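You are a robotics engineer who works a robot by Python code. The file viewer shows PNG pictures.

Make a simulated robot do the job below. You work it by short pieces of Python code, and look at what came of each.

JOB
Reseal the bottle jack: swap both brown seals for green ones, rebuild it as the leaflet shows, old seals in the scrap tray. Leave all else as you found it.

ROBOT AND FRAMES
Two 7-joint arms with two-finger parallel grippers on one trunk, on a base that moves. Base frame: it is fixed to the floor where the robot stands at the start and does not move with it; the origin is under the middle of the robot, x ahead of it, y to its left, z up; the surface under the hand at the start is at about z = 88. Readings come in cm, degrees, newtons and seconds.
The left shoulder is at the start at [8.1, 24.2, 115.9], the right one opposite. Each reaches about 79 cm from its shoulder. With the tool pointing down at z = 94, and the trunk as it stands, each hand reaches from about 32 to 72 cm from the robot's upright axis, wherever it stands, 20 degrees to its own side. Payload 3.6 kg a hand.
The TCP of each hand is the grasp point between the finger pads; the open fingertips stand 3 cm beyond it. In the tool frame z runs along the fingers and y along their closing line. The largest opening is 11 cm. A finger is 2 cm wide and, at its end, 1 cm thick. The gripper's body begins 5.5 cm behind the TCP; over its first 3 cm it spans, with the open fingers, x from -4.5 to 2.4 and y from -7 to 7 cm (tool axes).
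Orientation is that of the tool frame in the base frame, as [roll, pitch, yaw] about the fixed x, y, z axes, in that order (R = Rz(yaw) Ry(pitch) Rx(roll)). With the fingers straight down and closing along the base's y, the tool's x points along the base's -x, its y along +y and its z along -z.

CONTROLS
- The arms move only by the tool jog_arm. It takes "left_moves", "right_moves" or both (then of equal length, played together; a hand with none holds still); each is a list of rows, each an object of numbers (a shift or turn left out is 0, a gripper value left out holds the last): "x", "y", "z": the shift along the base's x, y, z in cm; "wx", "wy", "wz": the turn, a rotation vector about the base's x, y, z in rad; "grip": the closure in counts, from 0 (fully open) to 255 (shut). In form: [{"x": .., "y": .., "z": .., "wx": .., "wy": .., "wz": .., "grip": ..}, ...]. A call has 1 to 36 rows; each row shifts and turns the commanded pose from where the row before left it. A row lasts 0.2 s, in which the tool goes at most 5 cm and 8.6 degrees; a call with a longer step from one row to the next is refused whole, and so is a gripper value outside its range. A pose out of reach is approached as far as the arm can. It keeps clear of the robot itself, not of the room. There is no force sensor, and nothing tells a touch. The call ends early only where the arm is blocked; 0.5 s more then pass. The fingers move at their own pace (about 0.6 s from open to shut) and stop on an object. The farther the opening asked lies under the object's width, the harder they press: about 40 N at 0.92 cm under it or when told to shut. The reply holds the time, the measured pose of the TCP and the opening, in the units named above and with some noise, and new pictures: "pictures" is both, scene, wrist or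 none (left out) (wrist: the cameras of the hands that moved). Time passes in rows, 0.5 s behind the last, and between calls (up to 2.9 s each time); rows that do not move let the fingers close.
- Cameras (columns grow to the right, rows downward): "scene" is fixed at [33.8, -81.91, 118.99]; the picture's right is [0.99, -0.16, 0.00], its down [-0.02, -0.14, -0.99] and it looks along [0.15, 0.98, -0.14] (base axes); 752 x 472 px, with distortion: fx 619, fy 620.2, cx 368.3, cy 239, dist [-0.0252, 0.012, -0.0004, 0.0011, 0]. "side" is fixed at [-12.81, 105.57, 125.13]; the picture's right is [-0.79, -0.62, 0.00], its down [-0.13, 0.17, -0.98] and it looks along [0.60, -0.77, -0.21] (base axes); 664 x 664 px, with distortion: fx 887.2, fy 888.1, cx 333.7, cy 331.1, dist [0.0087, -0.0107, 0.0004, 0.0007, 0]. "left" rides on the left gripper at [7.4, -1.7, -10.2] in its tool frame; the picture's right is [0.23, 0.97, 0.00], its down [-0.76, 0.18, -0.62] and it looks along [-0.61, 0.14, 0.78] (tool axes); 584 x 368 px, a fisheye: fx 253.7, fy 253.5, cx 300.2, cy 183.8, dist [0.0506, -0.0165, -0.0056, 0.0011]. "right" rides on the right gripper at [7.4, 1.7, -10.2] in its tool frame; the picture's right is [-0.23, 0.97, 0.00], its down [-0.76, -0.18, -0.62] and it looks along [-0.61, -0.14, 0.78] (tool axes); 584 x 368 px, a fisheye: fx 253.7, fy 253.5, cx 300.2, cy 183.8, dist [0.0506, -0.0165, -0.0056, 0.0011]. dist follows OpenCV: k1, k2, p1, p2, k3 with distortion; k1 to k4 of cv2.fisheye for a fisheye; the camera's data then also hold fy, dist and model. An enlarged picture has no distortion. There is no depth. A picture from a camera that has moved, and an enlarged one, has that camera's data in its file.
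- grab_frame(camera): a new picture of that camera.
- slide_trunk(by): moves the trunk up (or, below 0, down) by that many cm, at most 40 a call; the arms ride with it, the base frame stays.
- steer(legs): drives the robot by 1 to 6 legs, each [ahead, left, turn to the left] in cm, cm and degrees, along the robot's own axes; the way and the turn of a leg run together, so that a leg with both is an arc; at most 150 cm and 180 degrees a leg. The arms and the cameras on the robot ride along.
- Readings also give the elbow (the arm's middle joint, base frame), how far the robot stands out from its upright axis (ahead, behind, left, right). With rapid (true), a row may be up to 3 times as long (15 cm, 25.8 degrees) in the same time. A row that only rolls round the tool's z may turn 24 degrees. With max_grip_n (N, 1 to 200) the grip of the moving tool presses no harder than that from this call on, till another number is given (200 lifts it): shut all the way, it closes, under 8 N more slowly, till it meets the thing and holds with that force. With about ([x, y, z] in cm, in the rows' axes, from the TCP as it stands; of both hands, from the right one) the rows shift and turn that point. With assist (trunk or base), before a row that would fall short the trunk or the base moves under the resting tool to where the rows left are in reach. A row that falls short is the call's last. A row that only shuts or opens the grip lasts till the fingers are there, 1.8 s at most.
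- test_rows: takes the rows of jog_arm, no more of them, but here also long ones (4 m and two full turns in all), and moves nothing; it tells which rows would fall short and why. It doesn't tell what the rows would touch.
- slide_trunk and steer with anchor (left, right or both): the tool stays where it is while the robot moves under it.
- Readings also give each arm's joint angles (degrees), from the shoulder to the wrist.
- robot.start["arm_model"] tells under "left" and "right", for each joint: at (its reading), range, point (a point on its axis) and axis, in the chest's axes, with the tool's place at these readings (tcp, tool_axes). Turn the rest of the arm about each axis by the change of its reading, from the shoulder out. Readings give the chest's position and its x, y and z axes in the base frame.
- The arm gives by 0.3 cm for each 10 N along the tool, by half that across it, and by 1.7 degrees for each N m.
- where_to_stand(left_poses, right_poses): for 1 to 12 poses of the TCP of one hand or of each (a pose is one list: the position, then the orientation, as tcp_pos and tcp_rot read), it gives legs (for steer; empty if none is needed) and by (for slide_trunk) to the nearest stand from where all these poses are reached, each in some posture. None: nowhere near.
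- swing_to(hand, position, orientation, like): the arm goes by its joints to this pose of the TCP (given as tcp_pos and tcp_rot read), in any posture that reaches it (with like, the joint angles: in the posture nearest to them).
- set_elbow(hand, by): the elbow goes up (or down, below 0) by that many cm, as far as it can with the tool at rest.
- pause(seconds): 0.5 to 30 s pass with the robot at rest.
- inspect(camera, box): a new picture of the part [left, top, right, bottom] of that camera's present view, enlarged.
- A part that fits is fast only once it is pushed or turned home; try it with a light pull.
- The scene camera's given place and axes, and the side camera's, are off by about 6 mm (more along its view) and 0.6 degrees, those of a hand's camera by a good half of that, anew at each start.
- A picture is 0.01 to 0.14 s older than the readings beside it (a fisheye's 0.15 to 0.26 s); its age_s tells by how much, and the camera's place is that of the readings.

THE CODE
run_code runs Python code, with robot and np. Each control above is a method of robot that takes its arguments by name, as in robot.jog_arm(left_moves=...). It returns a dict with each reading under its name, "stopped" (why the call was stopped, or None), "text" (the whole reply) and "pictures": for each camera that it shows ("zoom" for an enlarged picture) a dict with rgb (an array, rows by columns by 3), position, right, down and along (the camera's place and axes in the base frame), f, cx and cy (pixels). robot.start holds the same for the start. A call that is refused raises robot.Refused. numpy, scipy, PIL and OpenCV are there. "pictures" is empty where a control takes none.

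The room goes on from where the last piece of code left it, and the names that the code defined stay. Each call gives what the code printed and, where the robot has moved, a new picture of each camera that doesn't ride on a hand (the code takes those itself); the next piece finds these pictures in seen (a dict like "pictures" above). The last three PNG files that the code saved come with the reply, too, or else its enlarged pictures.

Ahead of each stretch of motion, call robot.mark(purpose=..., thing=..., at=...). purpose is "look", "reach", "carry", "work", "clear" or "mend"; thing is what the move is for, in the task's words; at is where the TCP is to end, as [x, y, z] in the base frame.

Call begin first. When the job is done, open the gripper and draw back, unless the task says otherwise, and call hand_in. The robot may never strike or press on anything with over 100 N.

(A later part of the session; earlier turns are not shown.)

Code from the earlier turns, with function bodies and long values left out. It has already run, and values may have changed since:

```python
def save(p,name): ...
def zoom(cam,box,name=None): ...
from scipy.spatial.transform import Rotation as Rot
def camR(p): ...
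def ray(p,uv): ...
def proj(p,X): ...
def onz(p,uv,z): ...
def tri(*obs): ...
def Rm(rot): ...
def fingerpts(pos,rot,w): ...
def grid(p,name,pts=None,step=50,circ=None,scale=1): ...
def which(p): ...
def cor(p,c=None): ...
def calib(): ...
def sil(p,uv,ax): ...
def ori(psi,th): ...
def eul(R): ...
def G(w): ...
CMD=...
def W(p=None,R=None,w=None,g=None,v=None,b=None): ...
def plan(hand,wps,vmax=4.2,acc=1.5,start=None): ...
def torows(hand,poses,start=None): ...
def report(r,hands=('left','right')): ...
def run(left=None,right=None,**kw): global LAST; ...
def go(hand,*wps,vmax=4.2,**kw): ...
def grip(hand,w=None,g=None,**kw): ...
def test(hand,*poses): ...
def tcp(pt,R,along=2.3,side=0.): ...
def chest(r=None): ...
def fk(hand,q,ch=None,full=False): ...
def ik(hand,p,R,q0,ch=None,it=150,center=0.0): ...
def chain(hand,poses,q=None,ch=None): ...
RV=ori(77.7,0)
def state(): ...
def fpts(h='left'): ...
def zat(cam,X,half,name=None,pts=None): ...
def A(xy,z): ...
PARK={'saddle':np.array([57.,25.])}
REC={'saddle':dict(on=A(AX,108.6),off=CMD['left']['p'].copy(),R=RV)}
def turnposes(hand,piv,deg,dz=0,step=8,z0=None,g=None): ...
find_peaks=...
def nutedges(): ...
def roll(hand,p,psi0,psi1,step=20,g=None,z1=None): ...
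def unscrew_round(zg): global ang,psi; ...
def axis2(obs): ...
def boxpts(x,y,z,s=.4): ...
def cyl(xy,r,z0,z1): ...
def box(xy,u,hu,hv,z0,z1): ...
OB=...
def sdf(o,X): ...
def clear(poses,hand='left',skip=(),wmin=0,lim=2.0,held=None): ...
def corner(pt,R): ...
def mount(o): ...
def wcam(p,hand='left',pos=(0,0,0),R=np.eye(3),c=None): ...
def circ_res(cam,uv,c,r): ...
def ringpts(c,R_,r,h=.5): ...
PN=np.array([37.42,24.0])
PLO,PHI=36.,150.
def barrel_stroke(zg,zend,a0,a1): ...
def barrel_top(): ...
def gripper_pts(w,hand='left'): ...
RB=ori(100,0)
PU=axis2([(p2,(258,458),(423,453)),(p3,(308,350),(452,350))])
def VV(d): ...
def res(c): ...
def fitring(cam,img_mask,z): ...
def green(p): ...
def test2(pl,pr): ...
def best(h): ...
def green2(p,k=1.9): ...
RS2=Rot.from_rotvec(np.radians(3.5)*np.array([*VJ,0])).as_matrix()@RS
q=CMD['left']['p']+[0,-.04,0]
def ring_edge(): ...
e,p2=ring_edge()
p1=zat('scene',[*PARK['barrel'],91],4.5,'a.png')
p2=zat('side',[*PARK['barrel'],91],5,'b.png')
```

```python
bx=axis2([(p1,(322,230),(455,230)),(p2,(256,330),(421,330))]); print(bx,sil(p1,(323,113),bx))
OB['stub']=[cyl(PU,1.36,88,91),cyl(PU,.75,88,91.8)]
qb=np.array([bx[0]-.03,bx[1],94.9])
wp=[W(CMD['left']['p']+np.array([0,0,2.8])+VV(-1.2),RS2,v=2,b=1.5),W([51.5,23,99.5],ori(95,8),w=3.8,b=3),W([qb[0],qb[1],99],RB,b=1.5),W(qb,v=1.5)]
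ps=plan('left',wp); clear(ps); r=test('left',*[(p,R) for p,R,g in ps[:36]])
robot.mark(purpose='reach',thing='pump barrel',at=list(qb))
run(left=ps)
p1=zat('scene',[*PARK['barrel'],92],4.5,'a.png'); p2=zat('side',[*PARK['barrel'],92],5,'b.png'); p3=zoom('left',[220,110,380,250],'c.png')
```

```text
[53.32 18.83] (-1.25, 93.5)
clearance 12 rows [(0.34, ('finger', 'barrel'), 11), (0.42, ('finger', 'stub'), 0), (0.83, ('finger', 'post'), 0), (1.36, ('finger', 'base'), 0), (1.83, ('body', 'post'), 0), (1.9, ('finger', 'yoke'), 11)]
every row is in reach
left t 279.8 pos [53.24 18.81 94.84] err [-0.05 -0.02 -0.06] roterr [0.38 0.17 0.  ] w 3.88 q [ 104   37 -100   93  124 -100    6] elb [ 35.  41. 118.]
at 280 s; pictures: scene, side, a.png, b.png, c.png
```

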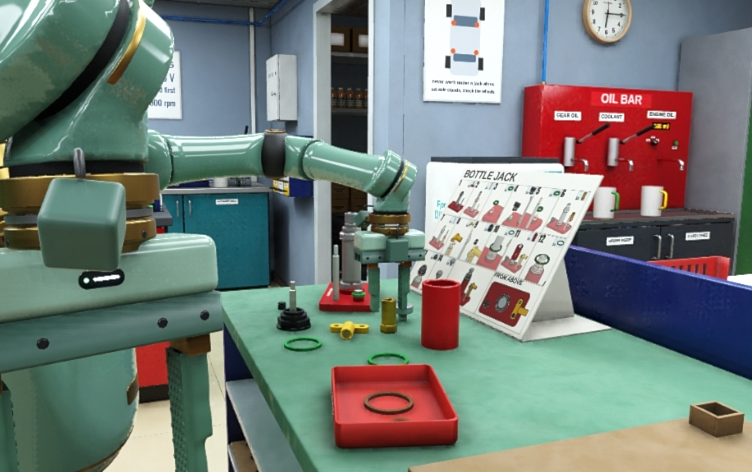

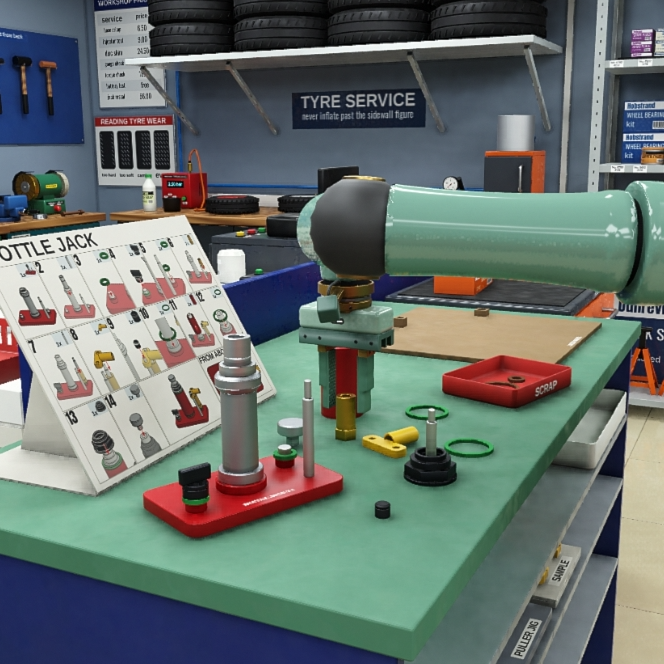

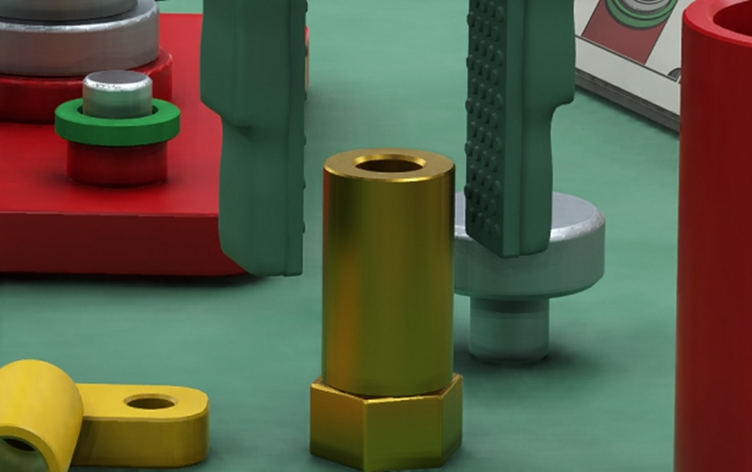

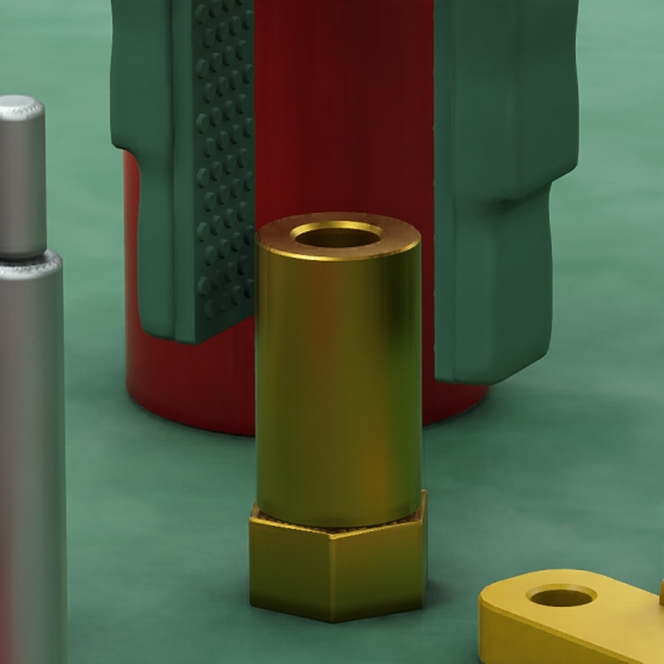

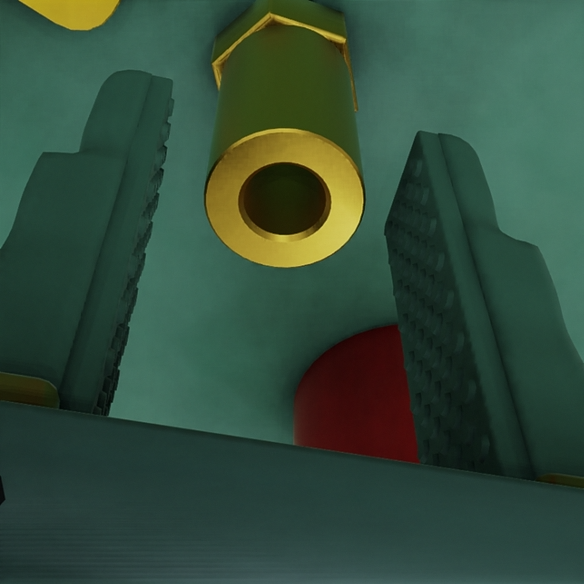

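```python
qb=qb+[.05,.04,0]
run(left=[(qb,RB,G(3.0)),(qb,RB,255),(qb,RB,255)])
heldb=np.concatenate([ringpts([0,0,z],np.eye(3),1.45) for z in (2,4,6.7)])
R148=ori(148,0)
wp=[W(qb+[0,0,4.5],RB,v=2.5,b=2),W([51,29,100.5],ori(135,0),b=2),W([*PU,100.3],R148,v=2.5,b=.6),W([*PU,99.15],v=.8)]
ps=plan('left',wp); clear(ps,wmin=2.4,skip=('barrel',),held=heldb); r=test('left',*[(p,R) for p,R,g in ps[:36]])
robot.mark(purpose='carry',thing='pump barrel',at=[*PU,98.5])
run(left=ps)
p1=zat('scene',[50.25,34.17,93.5],4.5,'a.png'); p2=zat('side',[50.25,34.17,94],5.5,'b.png')
```

```text
left t 281.4 pos [53.22 18.82 94.9 ] err [-0.12 -0.05  0.  ] roterr [ 0.27 -0.36 -0.1 ] w 2.29 q [ 104   37 -100   93  123  -99    6] elb [ 35.  41. 117.]
clearance 12 rows [(0.56, ('body', 'column'), 11), (0.81, ('held', 'stub'), 11), (1.0, ('held', 'table'), 0), (1.83, ('held', 'yoke'), 0.5)]
every row is in reach
left t 284.4 pos [50.12 34.24 99.02] err [-0.12  0.08 -0.13] roterr [-0.   0.  -0.1] w 2.29 q [ 116   60 -108   99  129 -103   38] elb [ 26.  50. 120.]
at 284 s; pictures: scene, side, a.png, b.png
```

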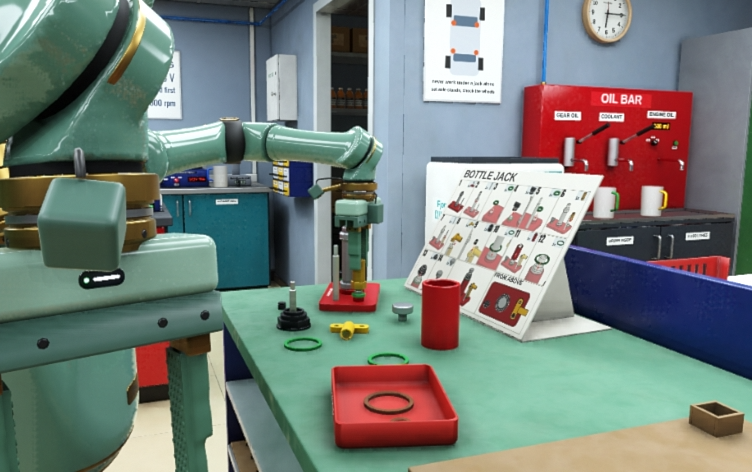

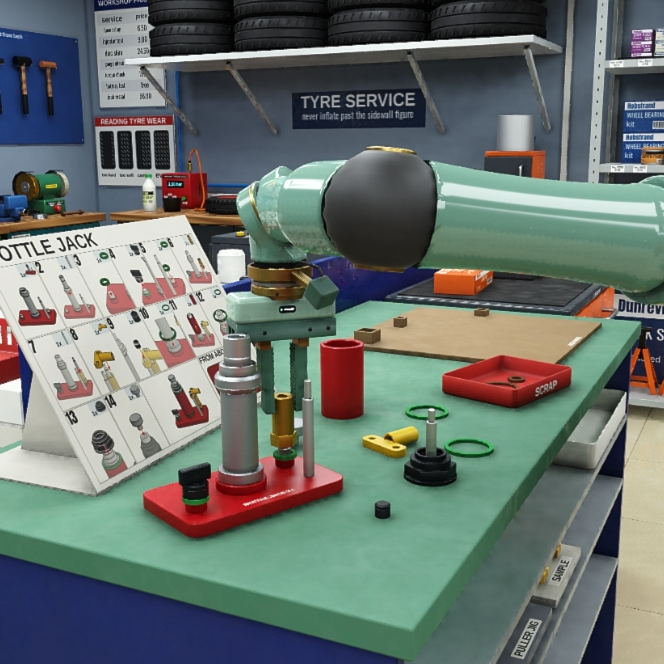

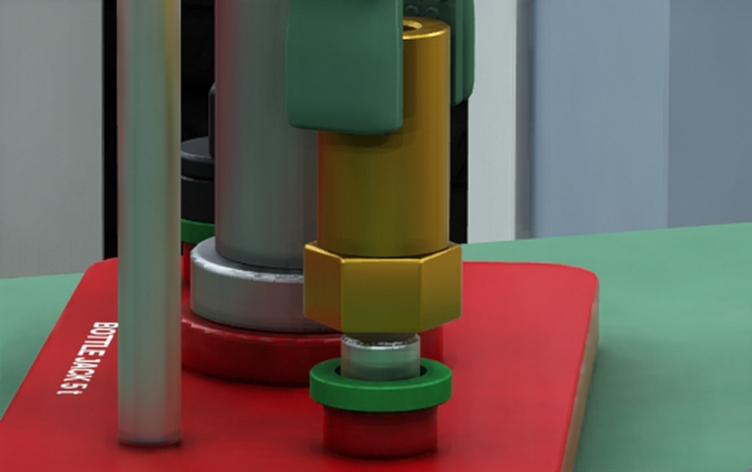

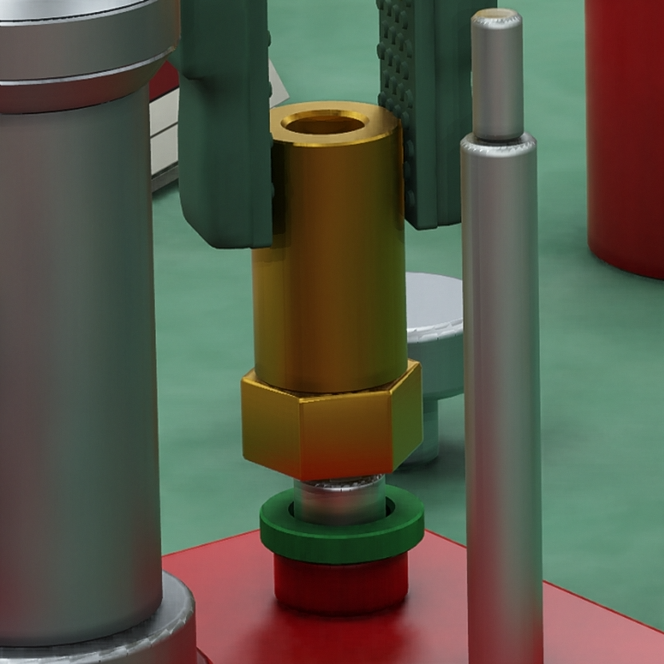

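```python
PB=PU+[-.05,-.07]
go('left',W([*PB,99.05],v=.3,b=.03),W([*PB,98.3],v=.3))
t0=barrel_top(); print('top',t0)
p1=zat('scene',[50.25,34.17,93.5],4.5,'a.png'); p2=zat('side',[50.25,34.17,94],5.5,'b.png')
```

```text
left t 285.2 pos [50.28 34.06 98.5 ] err [ 0.09 -0.03  0.2 ] roterr [ 0.31 -0.07 -0.2 ] w 2.29 q [ 115   60 -108  100  128 -102   38] elb [ 26.  50. 120.]
top 69
at 285 s; pictures: scene, side, a.png, b.png
```

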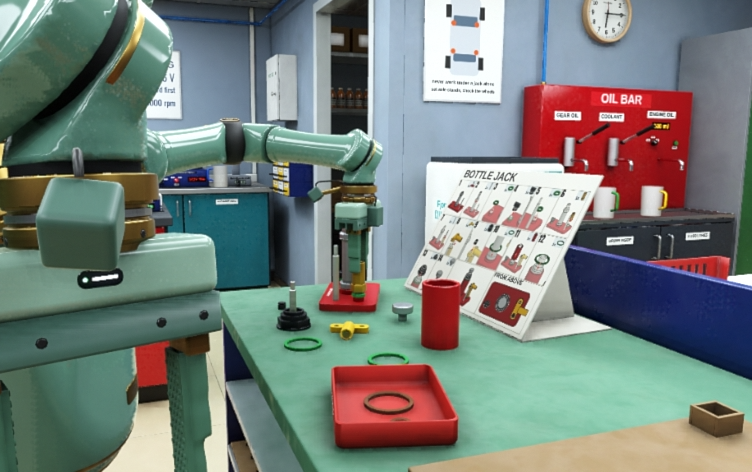

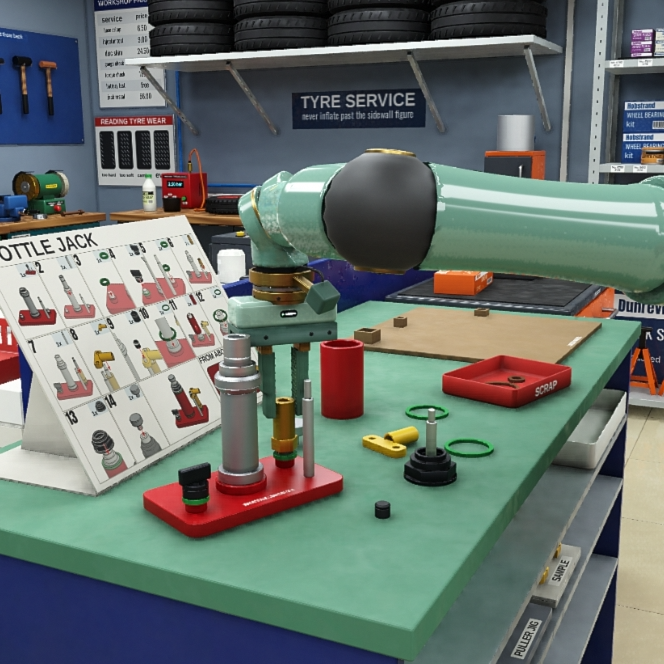

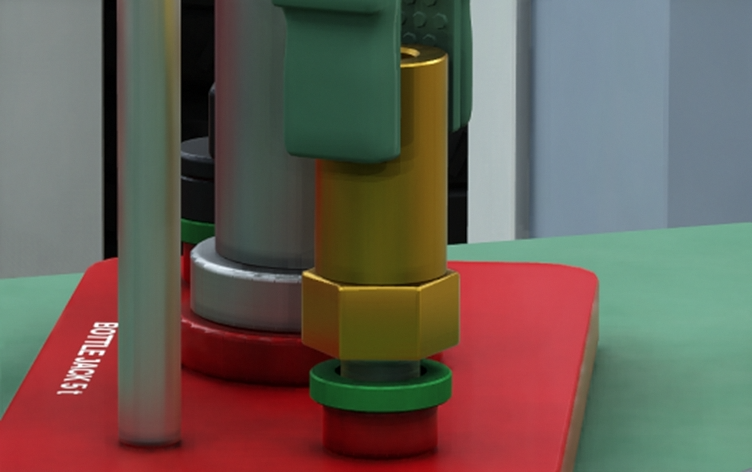

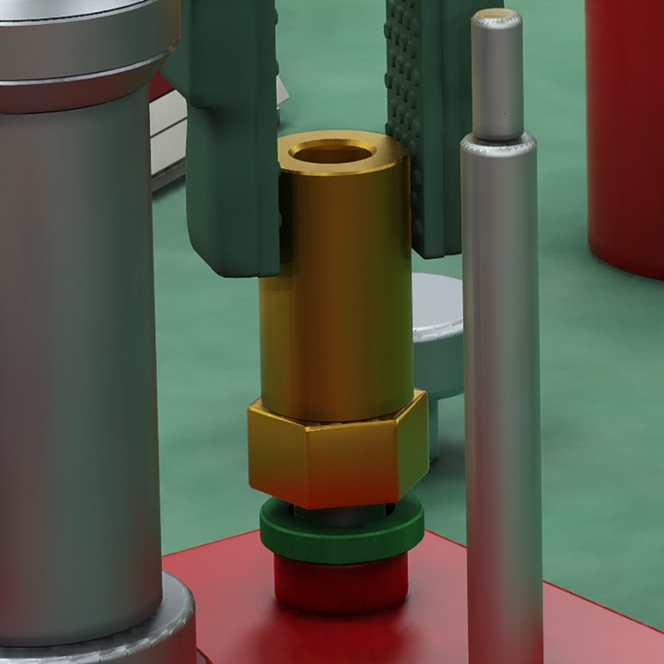

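```python
robot.mark(purpose='work',thing='pump barrel',at=[*PU,98.2])
run(left=roll('left',[*PB,98.25],148,PLO,step=16,z1=98.15)); sang=148-PLO
print('top',barrel_top())
p1=zat('scene',[50.25,34.17,93.5],4.5,'a.png'); p2=zat('side',[50.25,34.17,94],5.5,'b.png')
```

```text
left t 287.2 pos [50.31 34.16 98.37] err [0.12 0.07 0.22] roterr [-0.1 -0.2  0.1] w 2.29 q [ 102   61  -90   99  128 -111  -69] elb [ 26.  50. 117.]
top 0
at 287 s; pictures: scene, side, a.png, b.png
```

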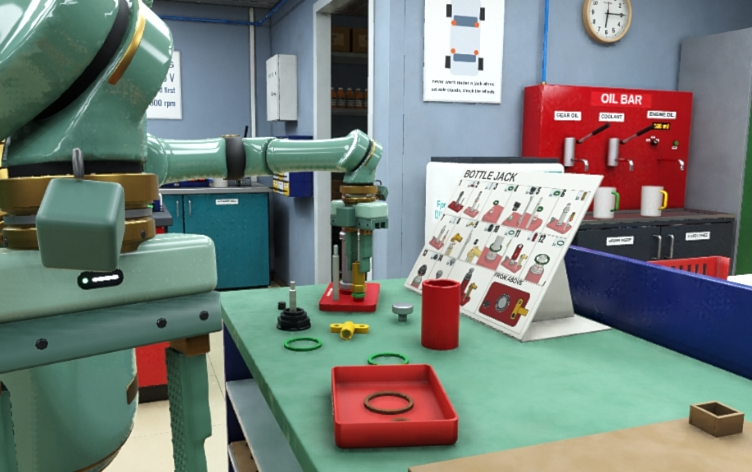

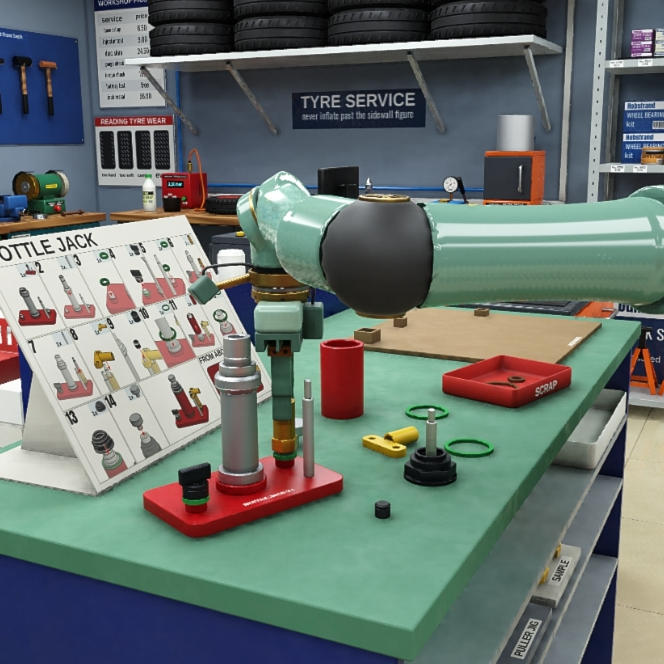

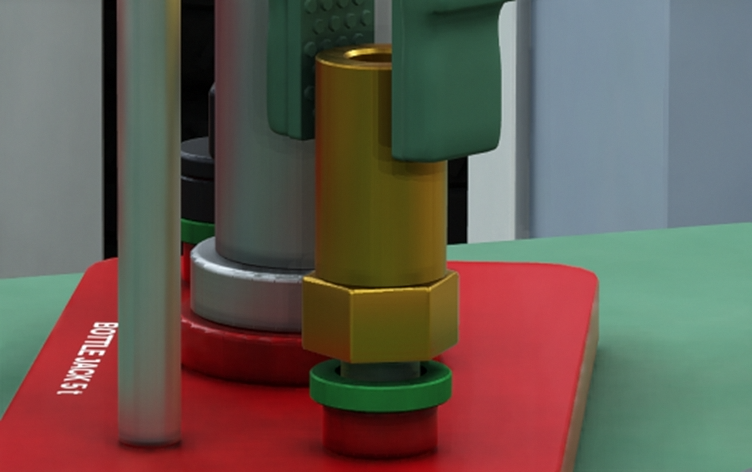

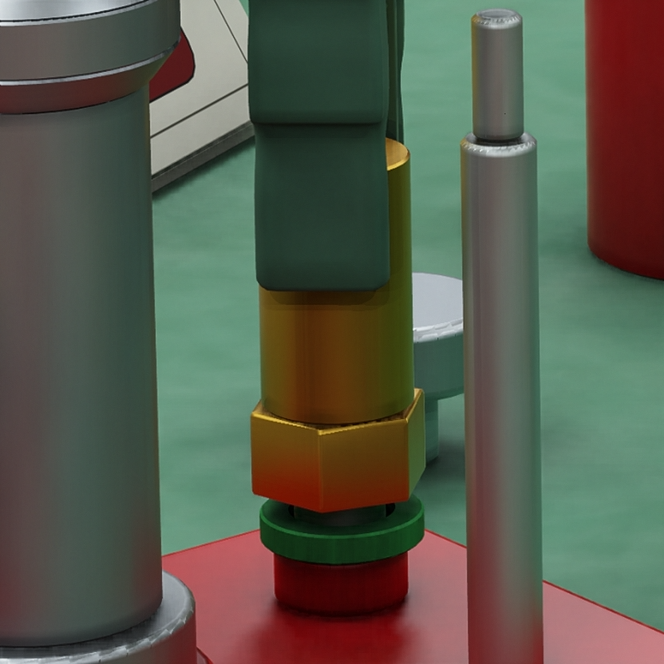

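```python
def btop_s():
    p=zat('scene',[50.25,34.17,93.5],4.5); x=np.asarray(p['rgb']).astype(float)[20:140,335:355].mean(1)
    d=x[:,0]-x[:,2]-25; i=int(np.argmax(d>0)); return round(20+i-d[i]/(d[i]-d[i-1]),1)
print(btop_s())
def screw_stroke(zg,press,a0,a1,step=23):
    c=CMD['left']; P0=np.array([*PB,zg]); go_=G(3.3); a_now=np.degrees(np.arctan2(c['R'][1,0],c['R'][0,0]))
    seq=[(P0,c['R'],go_)]+roll('left',P0,a_now,a0,step=23,g=go_)+[(P0,ori(a0,0),go_),(P0,ori(a0,0),255)]
    seq+=roll('left',P0+[0,0,-press*.6],a0,a1,step=step,g=255,z1=zg-press)
    return run(left=seq)
PB=PU+[-.03,-.04]
for k in range(10):
    zg=max(98.35-.045*(k+1),97.9)
    r=screw_stroke(zg,.25,PHI,PLO); sang+=PHI-PLO
    e=np.degrees(Rot.from_matrix(Rm(r['left_tcp_rot'])@CMD['left']['R'].T).as_rotvec())[2]
    print('screwed',sang,'top',btop_s(),'lag',round(e,2))
    if abs(e)>.8: break
p1=zat('scene',[50.25,34.17,93.5],4.5,'a.png'); p2=zat('side',[50.25,34.17,94],5.5,'b.png')
```

```text
47.4
left t 291.1 pos [50.31 34.16 98.15] err [0.1  0.04 0.1 ] roterr [-0.02 -0.14 -0.  ] w 2.43 q [ 103   61  -91  100  128 -111  -69] elb [ 26.  50. 117.]
screwed 226.0 top 48.6 lag -0.0
left t 294.9 pos [50.28 34.15 98.11] err [0.07 0.03 0.1 ] roterr [ 0.06 -0.08  0.2 ] w 2.28 q [ 104   61  -93  100  128 -110  -69] elb [ 26.  50. 117.]
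screwed 340.0 top 52.0 lag 0.2
left t 298.7 pos [50.41 34.25 98.1 ] err [0.2  0.13 0.14] roterr [-0.02 -0.14  0.2 ] w 2.44 q [ 102   61  -91  100  127 -111  -69] elb [ 26.  50. 116.]
screwed 454.0 top 53.6 lag 0.2
left t 302.5 pos [50.41 34.24 98.05] err [0.2  0.12 0.13] roterr [-0.  -0.   0.1] w 2.28 q [ 103   61  -92  100  127 -110  -70] elb [ 26.  50. 117.]
screwed 568.0 top 55.7 lag 0.1
left t 306.3 pos [50.22 34.19 98.06] err [0.01 0.07 0.19] roterr [-0.1 -0.2 -0. ] w 2.44 q [ 102   61  -92  100  127 -110  -70] elb [ 26.  50. 117.]
screwed 682.0 top 57.8 lag -0.0
left t 310.2 pos [50.2  34.19 98.03] err [-0.01  0.07  0.2 ] roterr [-0.18 -0.26 -0.  ] w 2.26 q [ 103   61  -92  100  127 -110  -70] elb [ 26.  50. 116.]
screwed 796.0 top 60.5 lag -0.0
left t 314.0 pos [50.18 34.03 97.92] err [-0.03 -0.09  0.14] roterr [-0.14  0.02  0.  ] w 2.44 q [ 103   61  -92  100  128 -110  -70] elb [ 26.  50. 116.]
screwed 910.0 top 62.0 lag 0.0
left t 317.9 pos [50.25 34.13 97.89] err [0.04 0.01 0.15] roterr [-0.16 -0.12  0.1 ] w 2.3 q [ 104   61  -93  100  127 -110  -70] elb [ 26.  50. 117.]
screwed 1024.0 top 64.9 lag 0.1
left t 321.8 pos [50.12 34.07 97.87] err [-0.09 -0.05  0.18] roterr [-0.16 -0.12 -0.1 ] w 2.42 q [ 103   61  -92  100  127 -109  -70] elb [ 26.  50. 117.]
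screwed 1138.0 top 65.8 lag -0.1
left t 325.7 pos [50.22 34.13 97.84] err [0.01 0.01 0.19] roterr [-0.16 -0.12  0.1 ] w 2.28 q [ 102   61  -91   99  126 -110  -70] elb [ 26.  50. 117.]
screwed 1252.0 top 69.1 lag 0.1
at 326 s; pictures: scene, side, a.png, b.png
```

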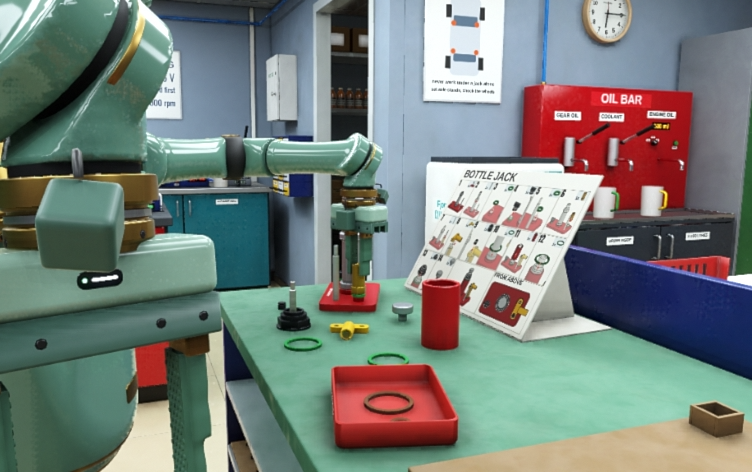

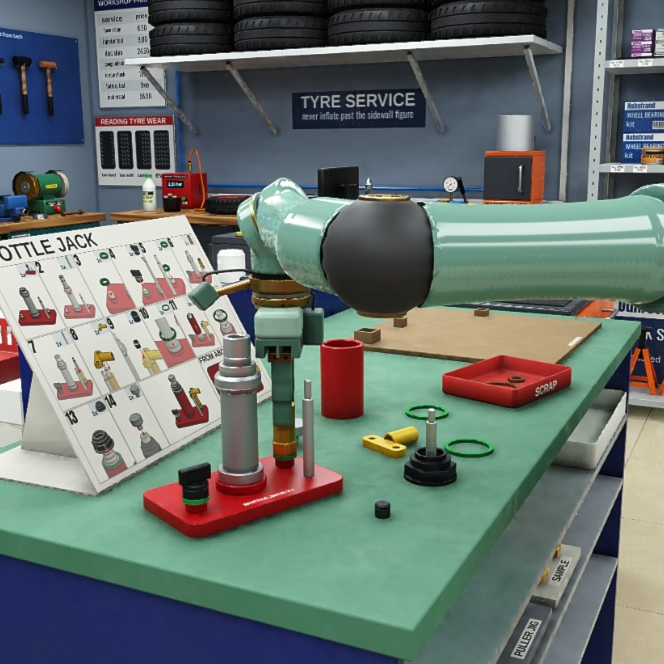

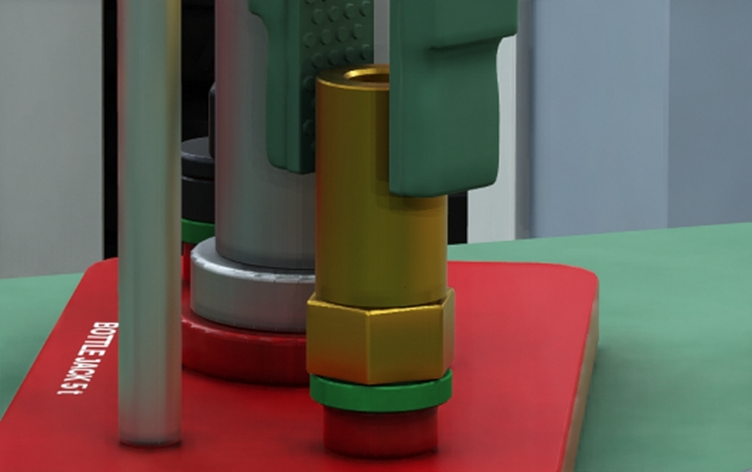

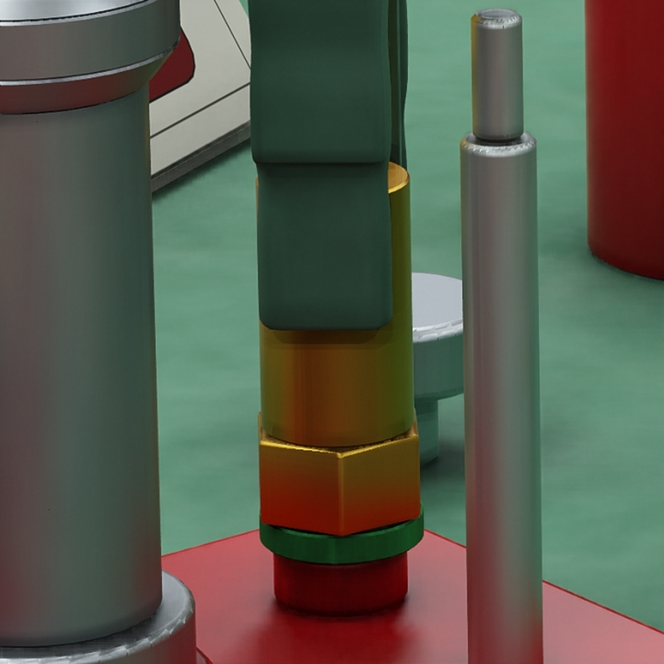

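```python
def lag(r): return round(float(np.degrees(Rot.from_matrix(Rm(r['left_tcp_rot'])@CMD['left']['R'].T).as_rotvec())[2]),2)
def jackpos():
    p=zat('scene',[50.25,34.17,93.5],4.5); x=np.asarray(p['rgb']).astype(float)[380:410].mean(0); g=x[:,1]-x[:,0]
    i=100+int(np.argmax(g[100:140]>-15)); p2=zoom('side',[170,435,280,545]); y=np.asarray(p2['rgb']).astype(float)[230:280].mean(0).sum(1); j=30+int(np.argmax(y[30:80]<170))
    return i,j
print(jackpos())
r=screw_stroke(97.9,.3,PHI,PLO); sang+=114; print(sang,btop_s(),lag(r),jackpos())
if abs(lag(r))<.8:
    r=screw_stroke(97.9,.35,PHI,PHI-57); a=PHI-57; sang+=57; print(sang,lag(r),jackpos())
    while abs(lag(r))<.8 and a>PLO+1:
        r=run(left=roll('left',[*PB,97.55],a,a-28.5,step=14)); a-=28.5; sang+=28.5; print(sang,lag(r),jackpos())
print(btop_s())
p1=zat('scene',[50.25,34.17,93.5],4.5,'a.png'); p2=zat('side',[50.25,34.17,94],5.5,'b.png')
```

```text
(120, 51)
left t 329.5 pos [50.32 34.18 97.73] err [0.11 0.06 0.13] roterr [-0.08 -0.06  0.1 ] w 2.42 q [ 102   60  -92   99  127 -110  -70] elb [ 26.  50. 117.]
1366.0 70.5 0.1 (120, 51)
Traceback (most recent call last):
  File "code92", line 10, in <module>
    r=screw_stroke(97.9,.35,PHI,PHI-57); a=PHI-57; sang+=57; print(sang,lag(r),jackpos())
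  File "code91", line 10, in screw_stroke
    return run(left=seq)
  File "code14", line 57, in run
    r=robot.jog_arm(**{h+'_moves':torows(h,T[h][a:b]) for h in T},**kw); LAST=r
Refused: row 10 steps farther than a row can; nothing moved
at 330 s; pictures: scene, side, 471_zoom.png, 472_zoom.png, 473_zoom.png
```

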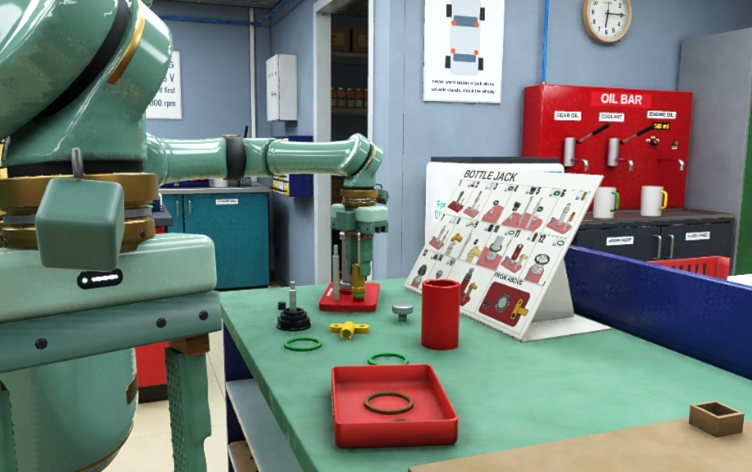

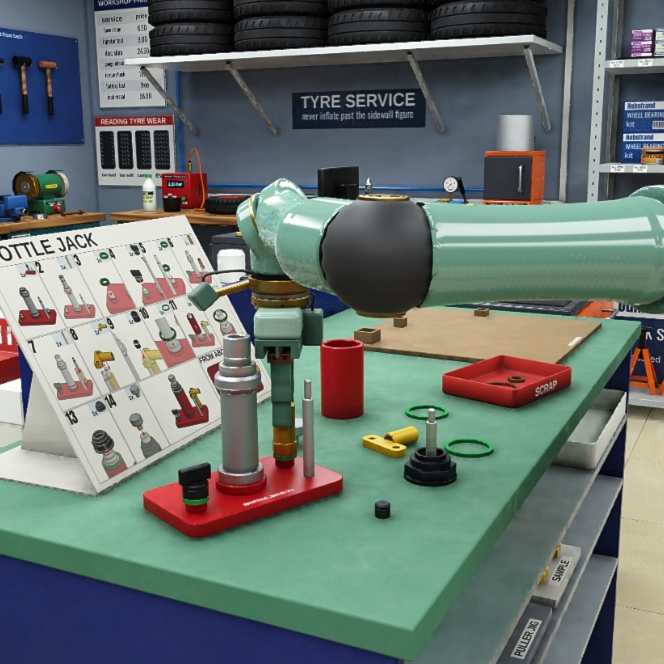

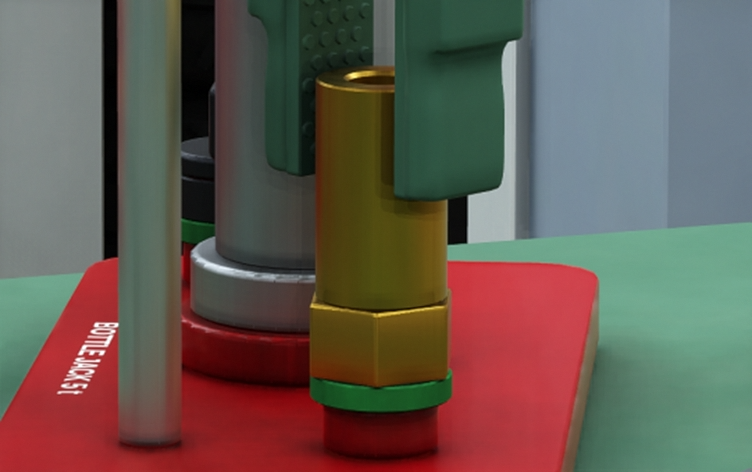

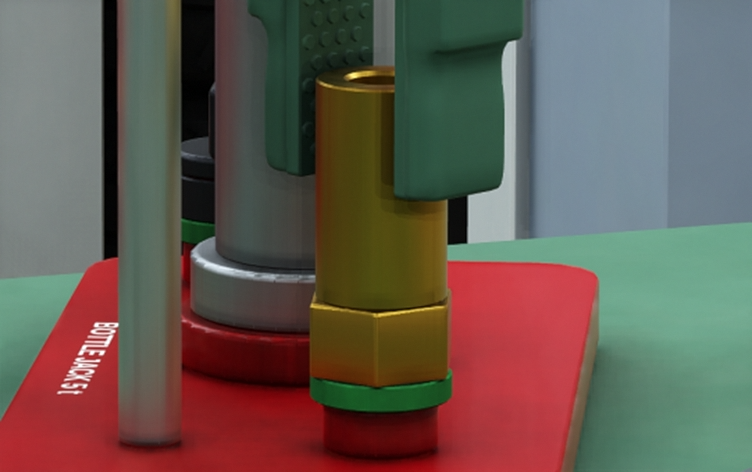

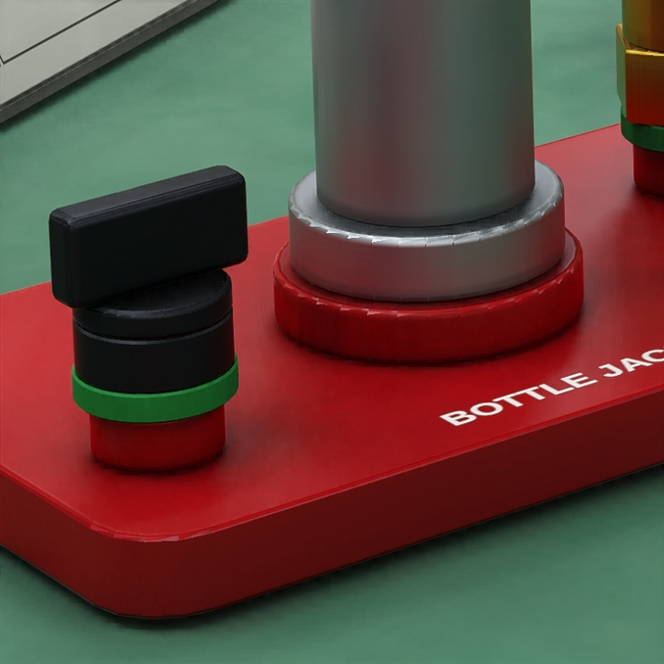

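```python
def screw_stroke(zg,press,a0,a1,step=23):
    c=CMD['left']; P0=np.array([*PB,zg]); go_=G(3.3); a_now=np.degrees(np.arctan2(c['R'][1,0],c['R'][0,0])); P1=P0+[0,0,-press]
    seq=[(P0,c['R'],go_)]+roll('left',P0,a_now,a0,step=23,g=go_)+[(P0,ori(a0,0),go_),(P0,ori(a0,0),255),(P1,ori(a0,0),255)]
    seq+=roll('left',P1,a0,a1,step=step,g=255)
    return run(left=seq)
r=screw_stroke(97.9,.35,PHI,PHI-57,step=19); a=PHI-57; sang+=57; print(sang,lag(r),jackpos())
while abs(lag(r))<.8 and a>PLO+1 and jackpos()==(120,51):
    r=run(left=roll('left',[*PB,97.55],a,a-28.5,step=15)); a-=28.5; sang+=28.5; print(sang,lag(r),jackpos())
print(btop_s())
p1=zat('scene',[50.25,34.17,93.5],4.5,'a.png'); p2=zat('side',[50.25,34.17,94],5.5,'b.png')
```

```text
left t 333.3 pos [50.26 34.02 97.78] err [ 0.05 -0.1   0.23] roterr [ 0.01 -0.1   0.2 ] w 2.3 q [ 109   60 -100  100  127 -105  -15] elb [ 26.  50. 118.]
1423.0 0.2 (120, 51)
left t 334.2 pos [50.25 34.02 97.77] err [ 0.04 -0.1   0.22] roterr [ 0.05 -0.13  0.4 ] w 2.3 q [ 107   60  -98   99  127 -106  -43] elb [ 26.  50. 118.]
1451.5 0.4 (120, 51)
left t 335.2 pos [50.24 34.03 97.75] err [ 0.03 -0.09  0.2 ] roterr [-0.14  0.02  1.5 ] w 2.3 q [ 103   60  -93   99  127 -109  -69] elb [ 26.  50. 117.]
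1480.0 1.5 (120, 51)
72.5
at 335 s; pictures: scene, side, a.png, b.png
```

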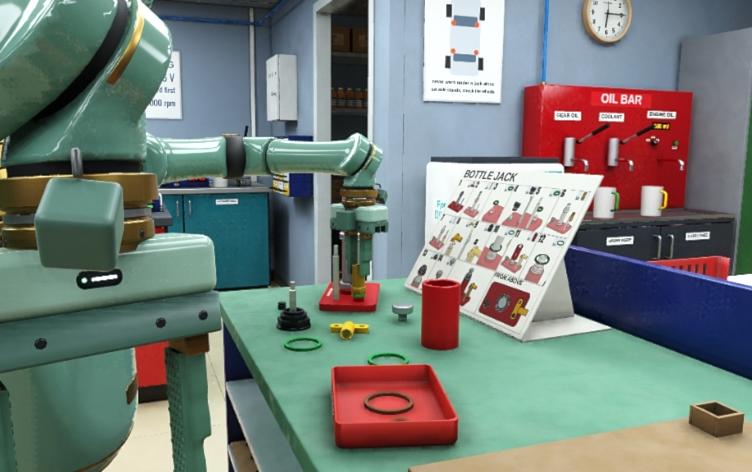

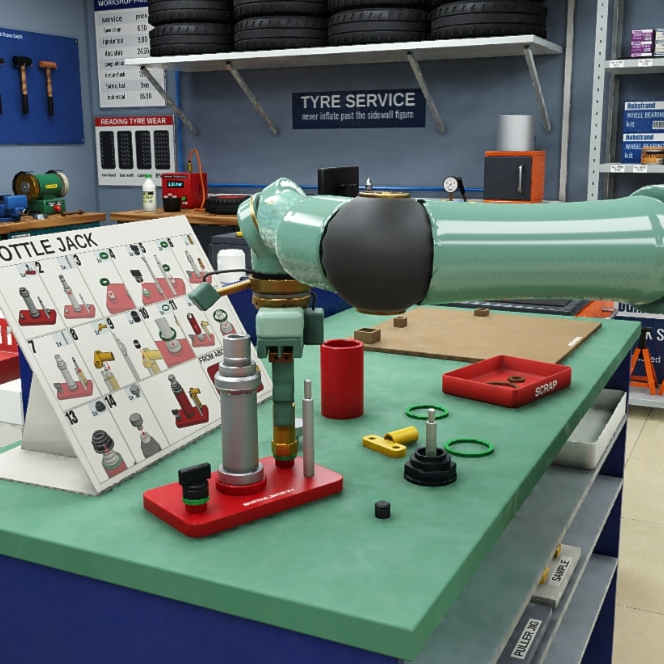

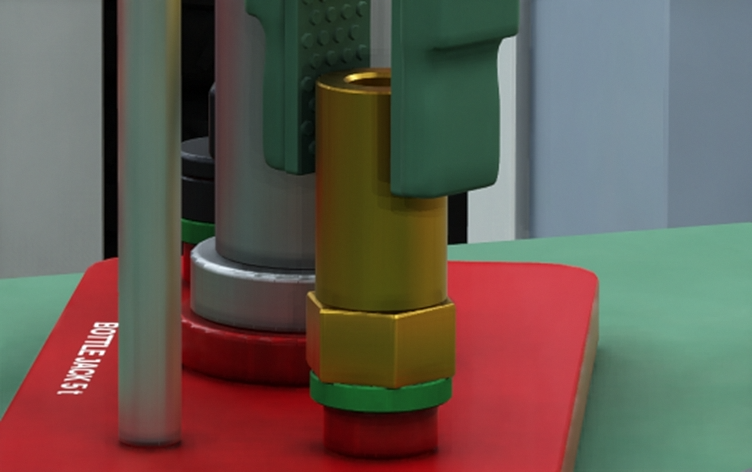

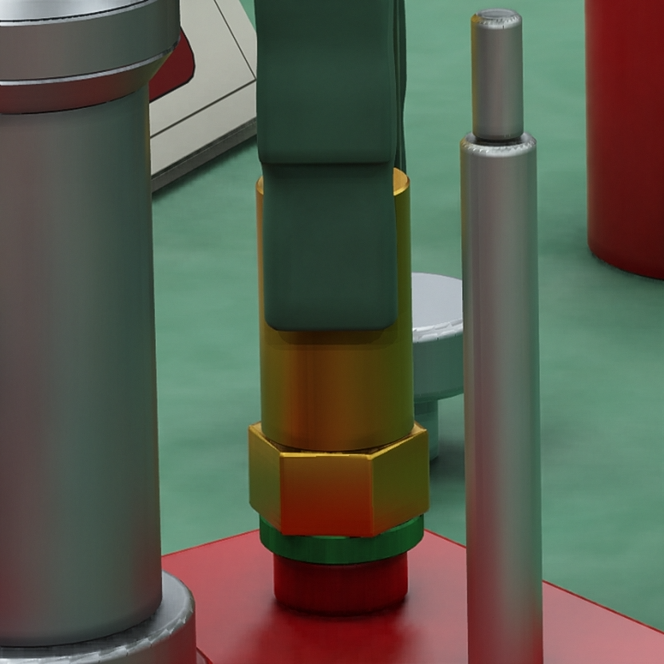

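```python
def hexcorners(p):
    x=np.asarray(p['rgb']).astype(float)[465:500].mean(0).sum(1); g=np.abs(np.diff(x)); pk,_=find_peaks(g[240:435],height=6,distance=12); return [(int(i+240),int(g[i+240])) for i in pk]
print(hexcorners(p2))
r=run(left=[(np.array([*PB,97.4]),ori(PLO-1,0),255),(np.array([*PB,97.4]),ori(PLO-2.5,0),255)]); print(lag(r),jackpos())
p2=zat('side',[50.25,34.17,94],5.5,'b.png'); print(hexcorners(p2))
```

```text
[(248, 84), (279, 32), (373, 15), (427, 31)]
left t 335.8 pos [50.25 34.05 97.73] err [ 0.04 -0.07  0.33] roterr [-0.17 -0.11  1.3 ] w 2.32 q [ 103   61  -92   99  127 -109  -71] elb [ 26.  50. 117.]
1.3 (120, 51)
[(248, 83), (279, 31), (372, 14), (427, 31)]
at 336 s; pictures: scene, side, b.png
```

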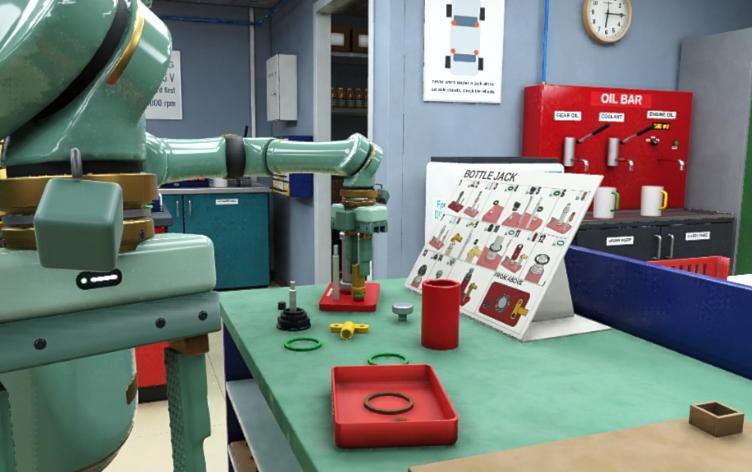

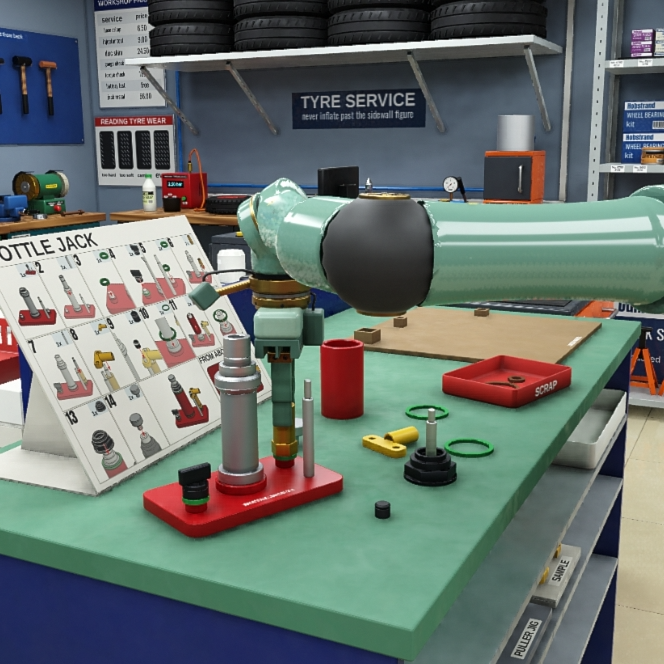

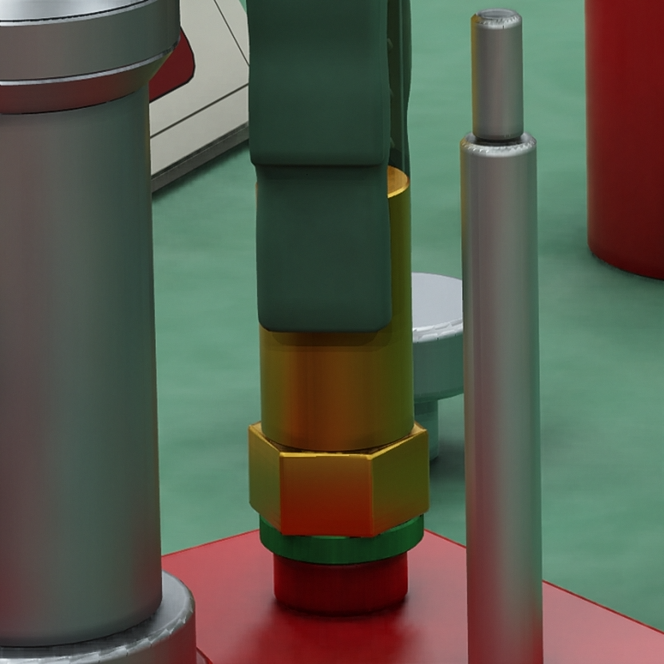

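```python
OB['barrel']=[cyl(PU,1.25,90.5,96.65),cyl(PU,1.5,90.5,92.6)]
p1=zat('scene',[*PN,93],5); p2=zat('side',[*PN,93],5.5)
px_=axis2([(p1,(346,260),(404,260)),(p2,(307,330),(378,330))]); print(px_); save(p1,'c.png')
qp=np.array([px_[0],px_[1]+.03,96.12])
c=CMD['left']
robot.mark(purpose='clear',thing='pump barrel',at=[*PU,104])
run(left=[(np.array([*PB,97.8]),ori(PLO,0),255),(np.array([*PB,97.8]),ori(PLO,0),G(3.3))])
wp=[W([*PB,104.8],ori(62,0),v=3,b=1.2),W([40,26,104],RV,w=2.8,b=3),W([qp[0],qp[1],101],b=1.5),W(qp,v=1.5)]
ps=plan('left',wp); clear(ps); r=test('left',*[(p,R) for p,R,g in ps[:36]])
robot.mark(purpose='reach',thing='pump plunger',at=list(qp))
run(left=ps)
p1=zat('scene',[*PN,93],5,'a.png'); p2=zat('side',[*PN,93],5.5,'b.png')
```

```text
[37.3  24.02]
left t 336.8 pos [50.28 34.06 97.76] err [ 0.07 -0.06 -0.04] roterr [-0.14  0.02  0.  ] w 3.31 q [ 103   61  -92   99  127 -109  -70] elb [ 26.  50. 117.]
clearance 14 rows [(0.4, ('finger', 'barrel'), 0), (0.6, ('body', 'column'), 0), (0.7, ('finger', 'plunger'), 11), (0.91, ('finger', 'post'), 2), (1.98, ('finger', 'column'), 0)]
every row is in reach
left t 340.0 pos [37.47 24.07 96.03] err [ 0.17  0.02 -0.09] roterr [0. 0. 0.] w 2.85 q [ 110   61 -104  133  121 -100   -1] elb [ 25.  50. 119.]
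at 340 s; pictures: scene, side, c.png, a.png, b.png
```

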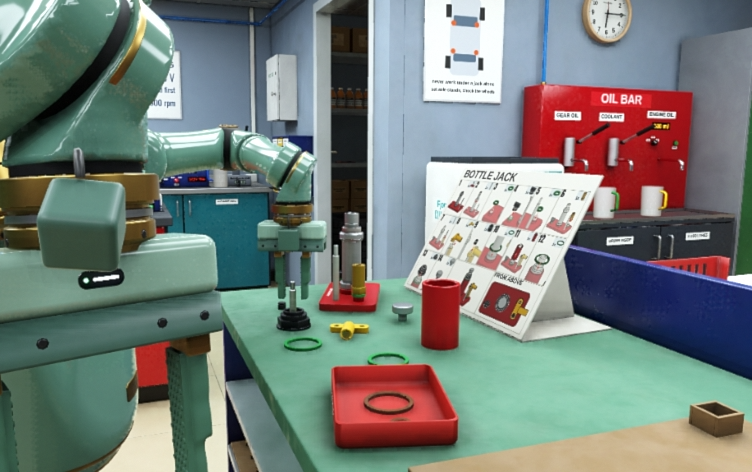

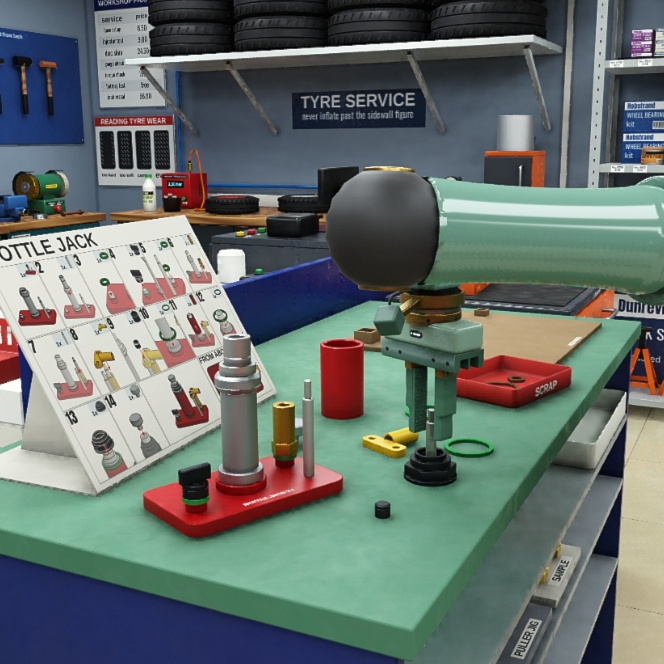

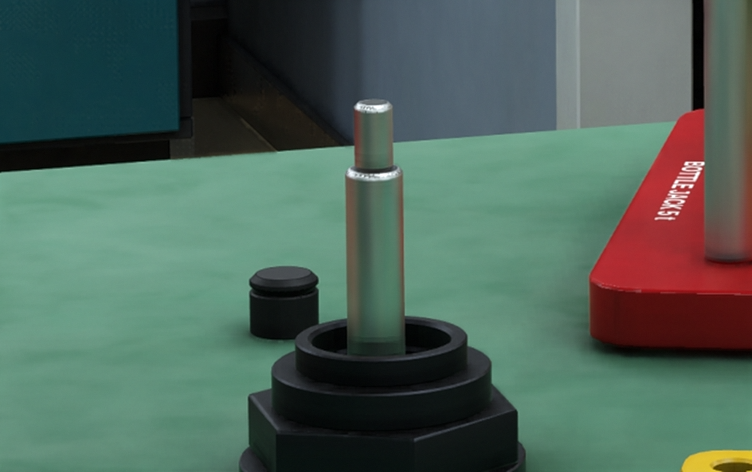

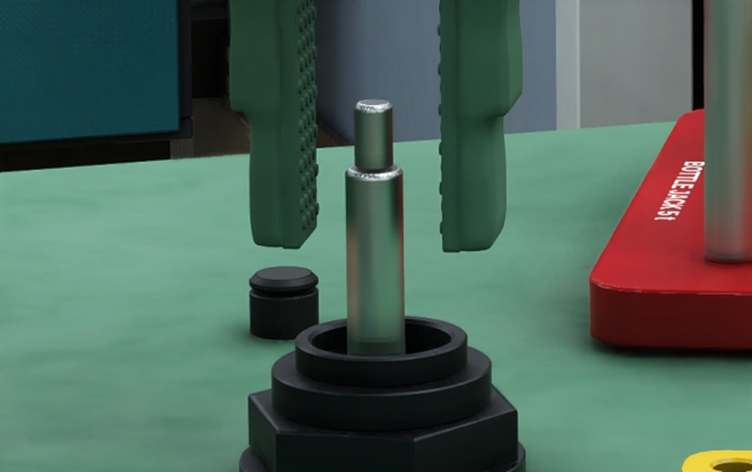

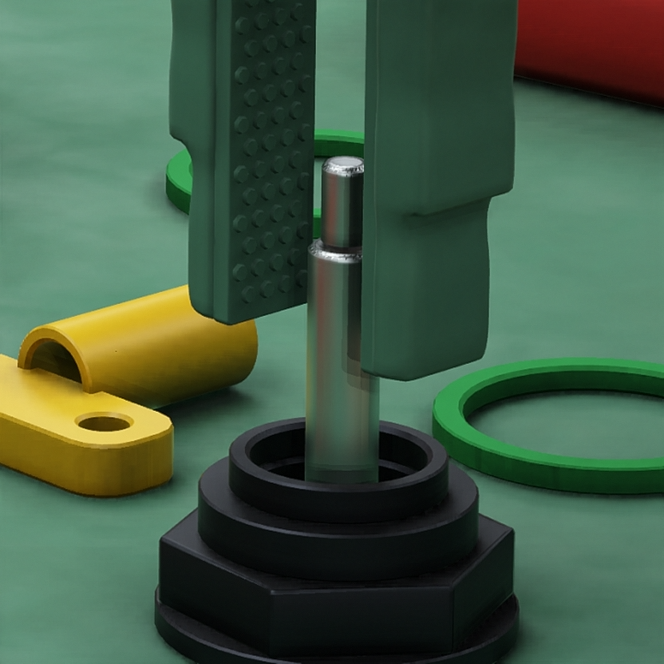

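```python
qp=qp+[-.06,0,.03]
run(left=[(qp,RV,G(1.9)),(qp,RV,G(1.9)),(qp,RV,255)])
heldpl=np.concatenate([ringpts([0,0,z],np.eye(3),.6) for z in (3,5,7,7.9)])
wp=[W(qp+[0,0,7],RV,v=3,b=2),W([48,28,107],b=2.5),W([*PU,106.6],v=2.5,b=.6),W([*PU,105.15],v=.8)]
ps=plan('left',wp); clear(ps,wmin=1.1,skip=('plunger','nut'),held=heldpl); r=test('left',*[(p,R) for p,R,g in ps[:36]])
robot.mark(purpose='carry',thing='pump plunger',at=[*PU,99.9])
run(left=ps)
p1=zat('scene',[50.25,34.17,99],4.5,'a.png'); p2=zat('side',[50.25,34.17,99],5,'b.png')
```

```text
left t 341.2 pos [37.33 24.04 96.04] err [ 0.09 -0.01 -0.11] roterr [0. 0. 0.] w 1.06 q [ 110   61 -104  133  121 -100    0] elb [ 25.  50. 119.]
clearance 12 rows [(0.35, ('held', 'barrel'), 11), (0.96, ('held', 'table'), 0)]
every row is in reach
left t 344.1 pos [ 50.34  34.19 104.94] err [ 0.1   0.03 -0.21] roterr [-0.1   0.02  0.  ] w 1.06 q [ 116   59  -98   97  138 -117  -25] elb [ 26.  50. 121.]
at 344 s; pictures: scene, side, a.png, b.png
```

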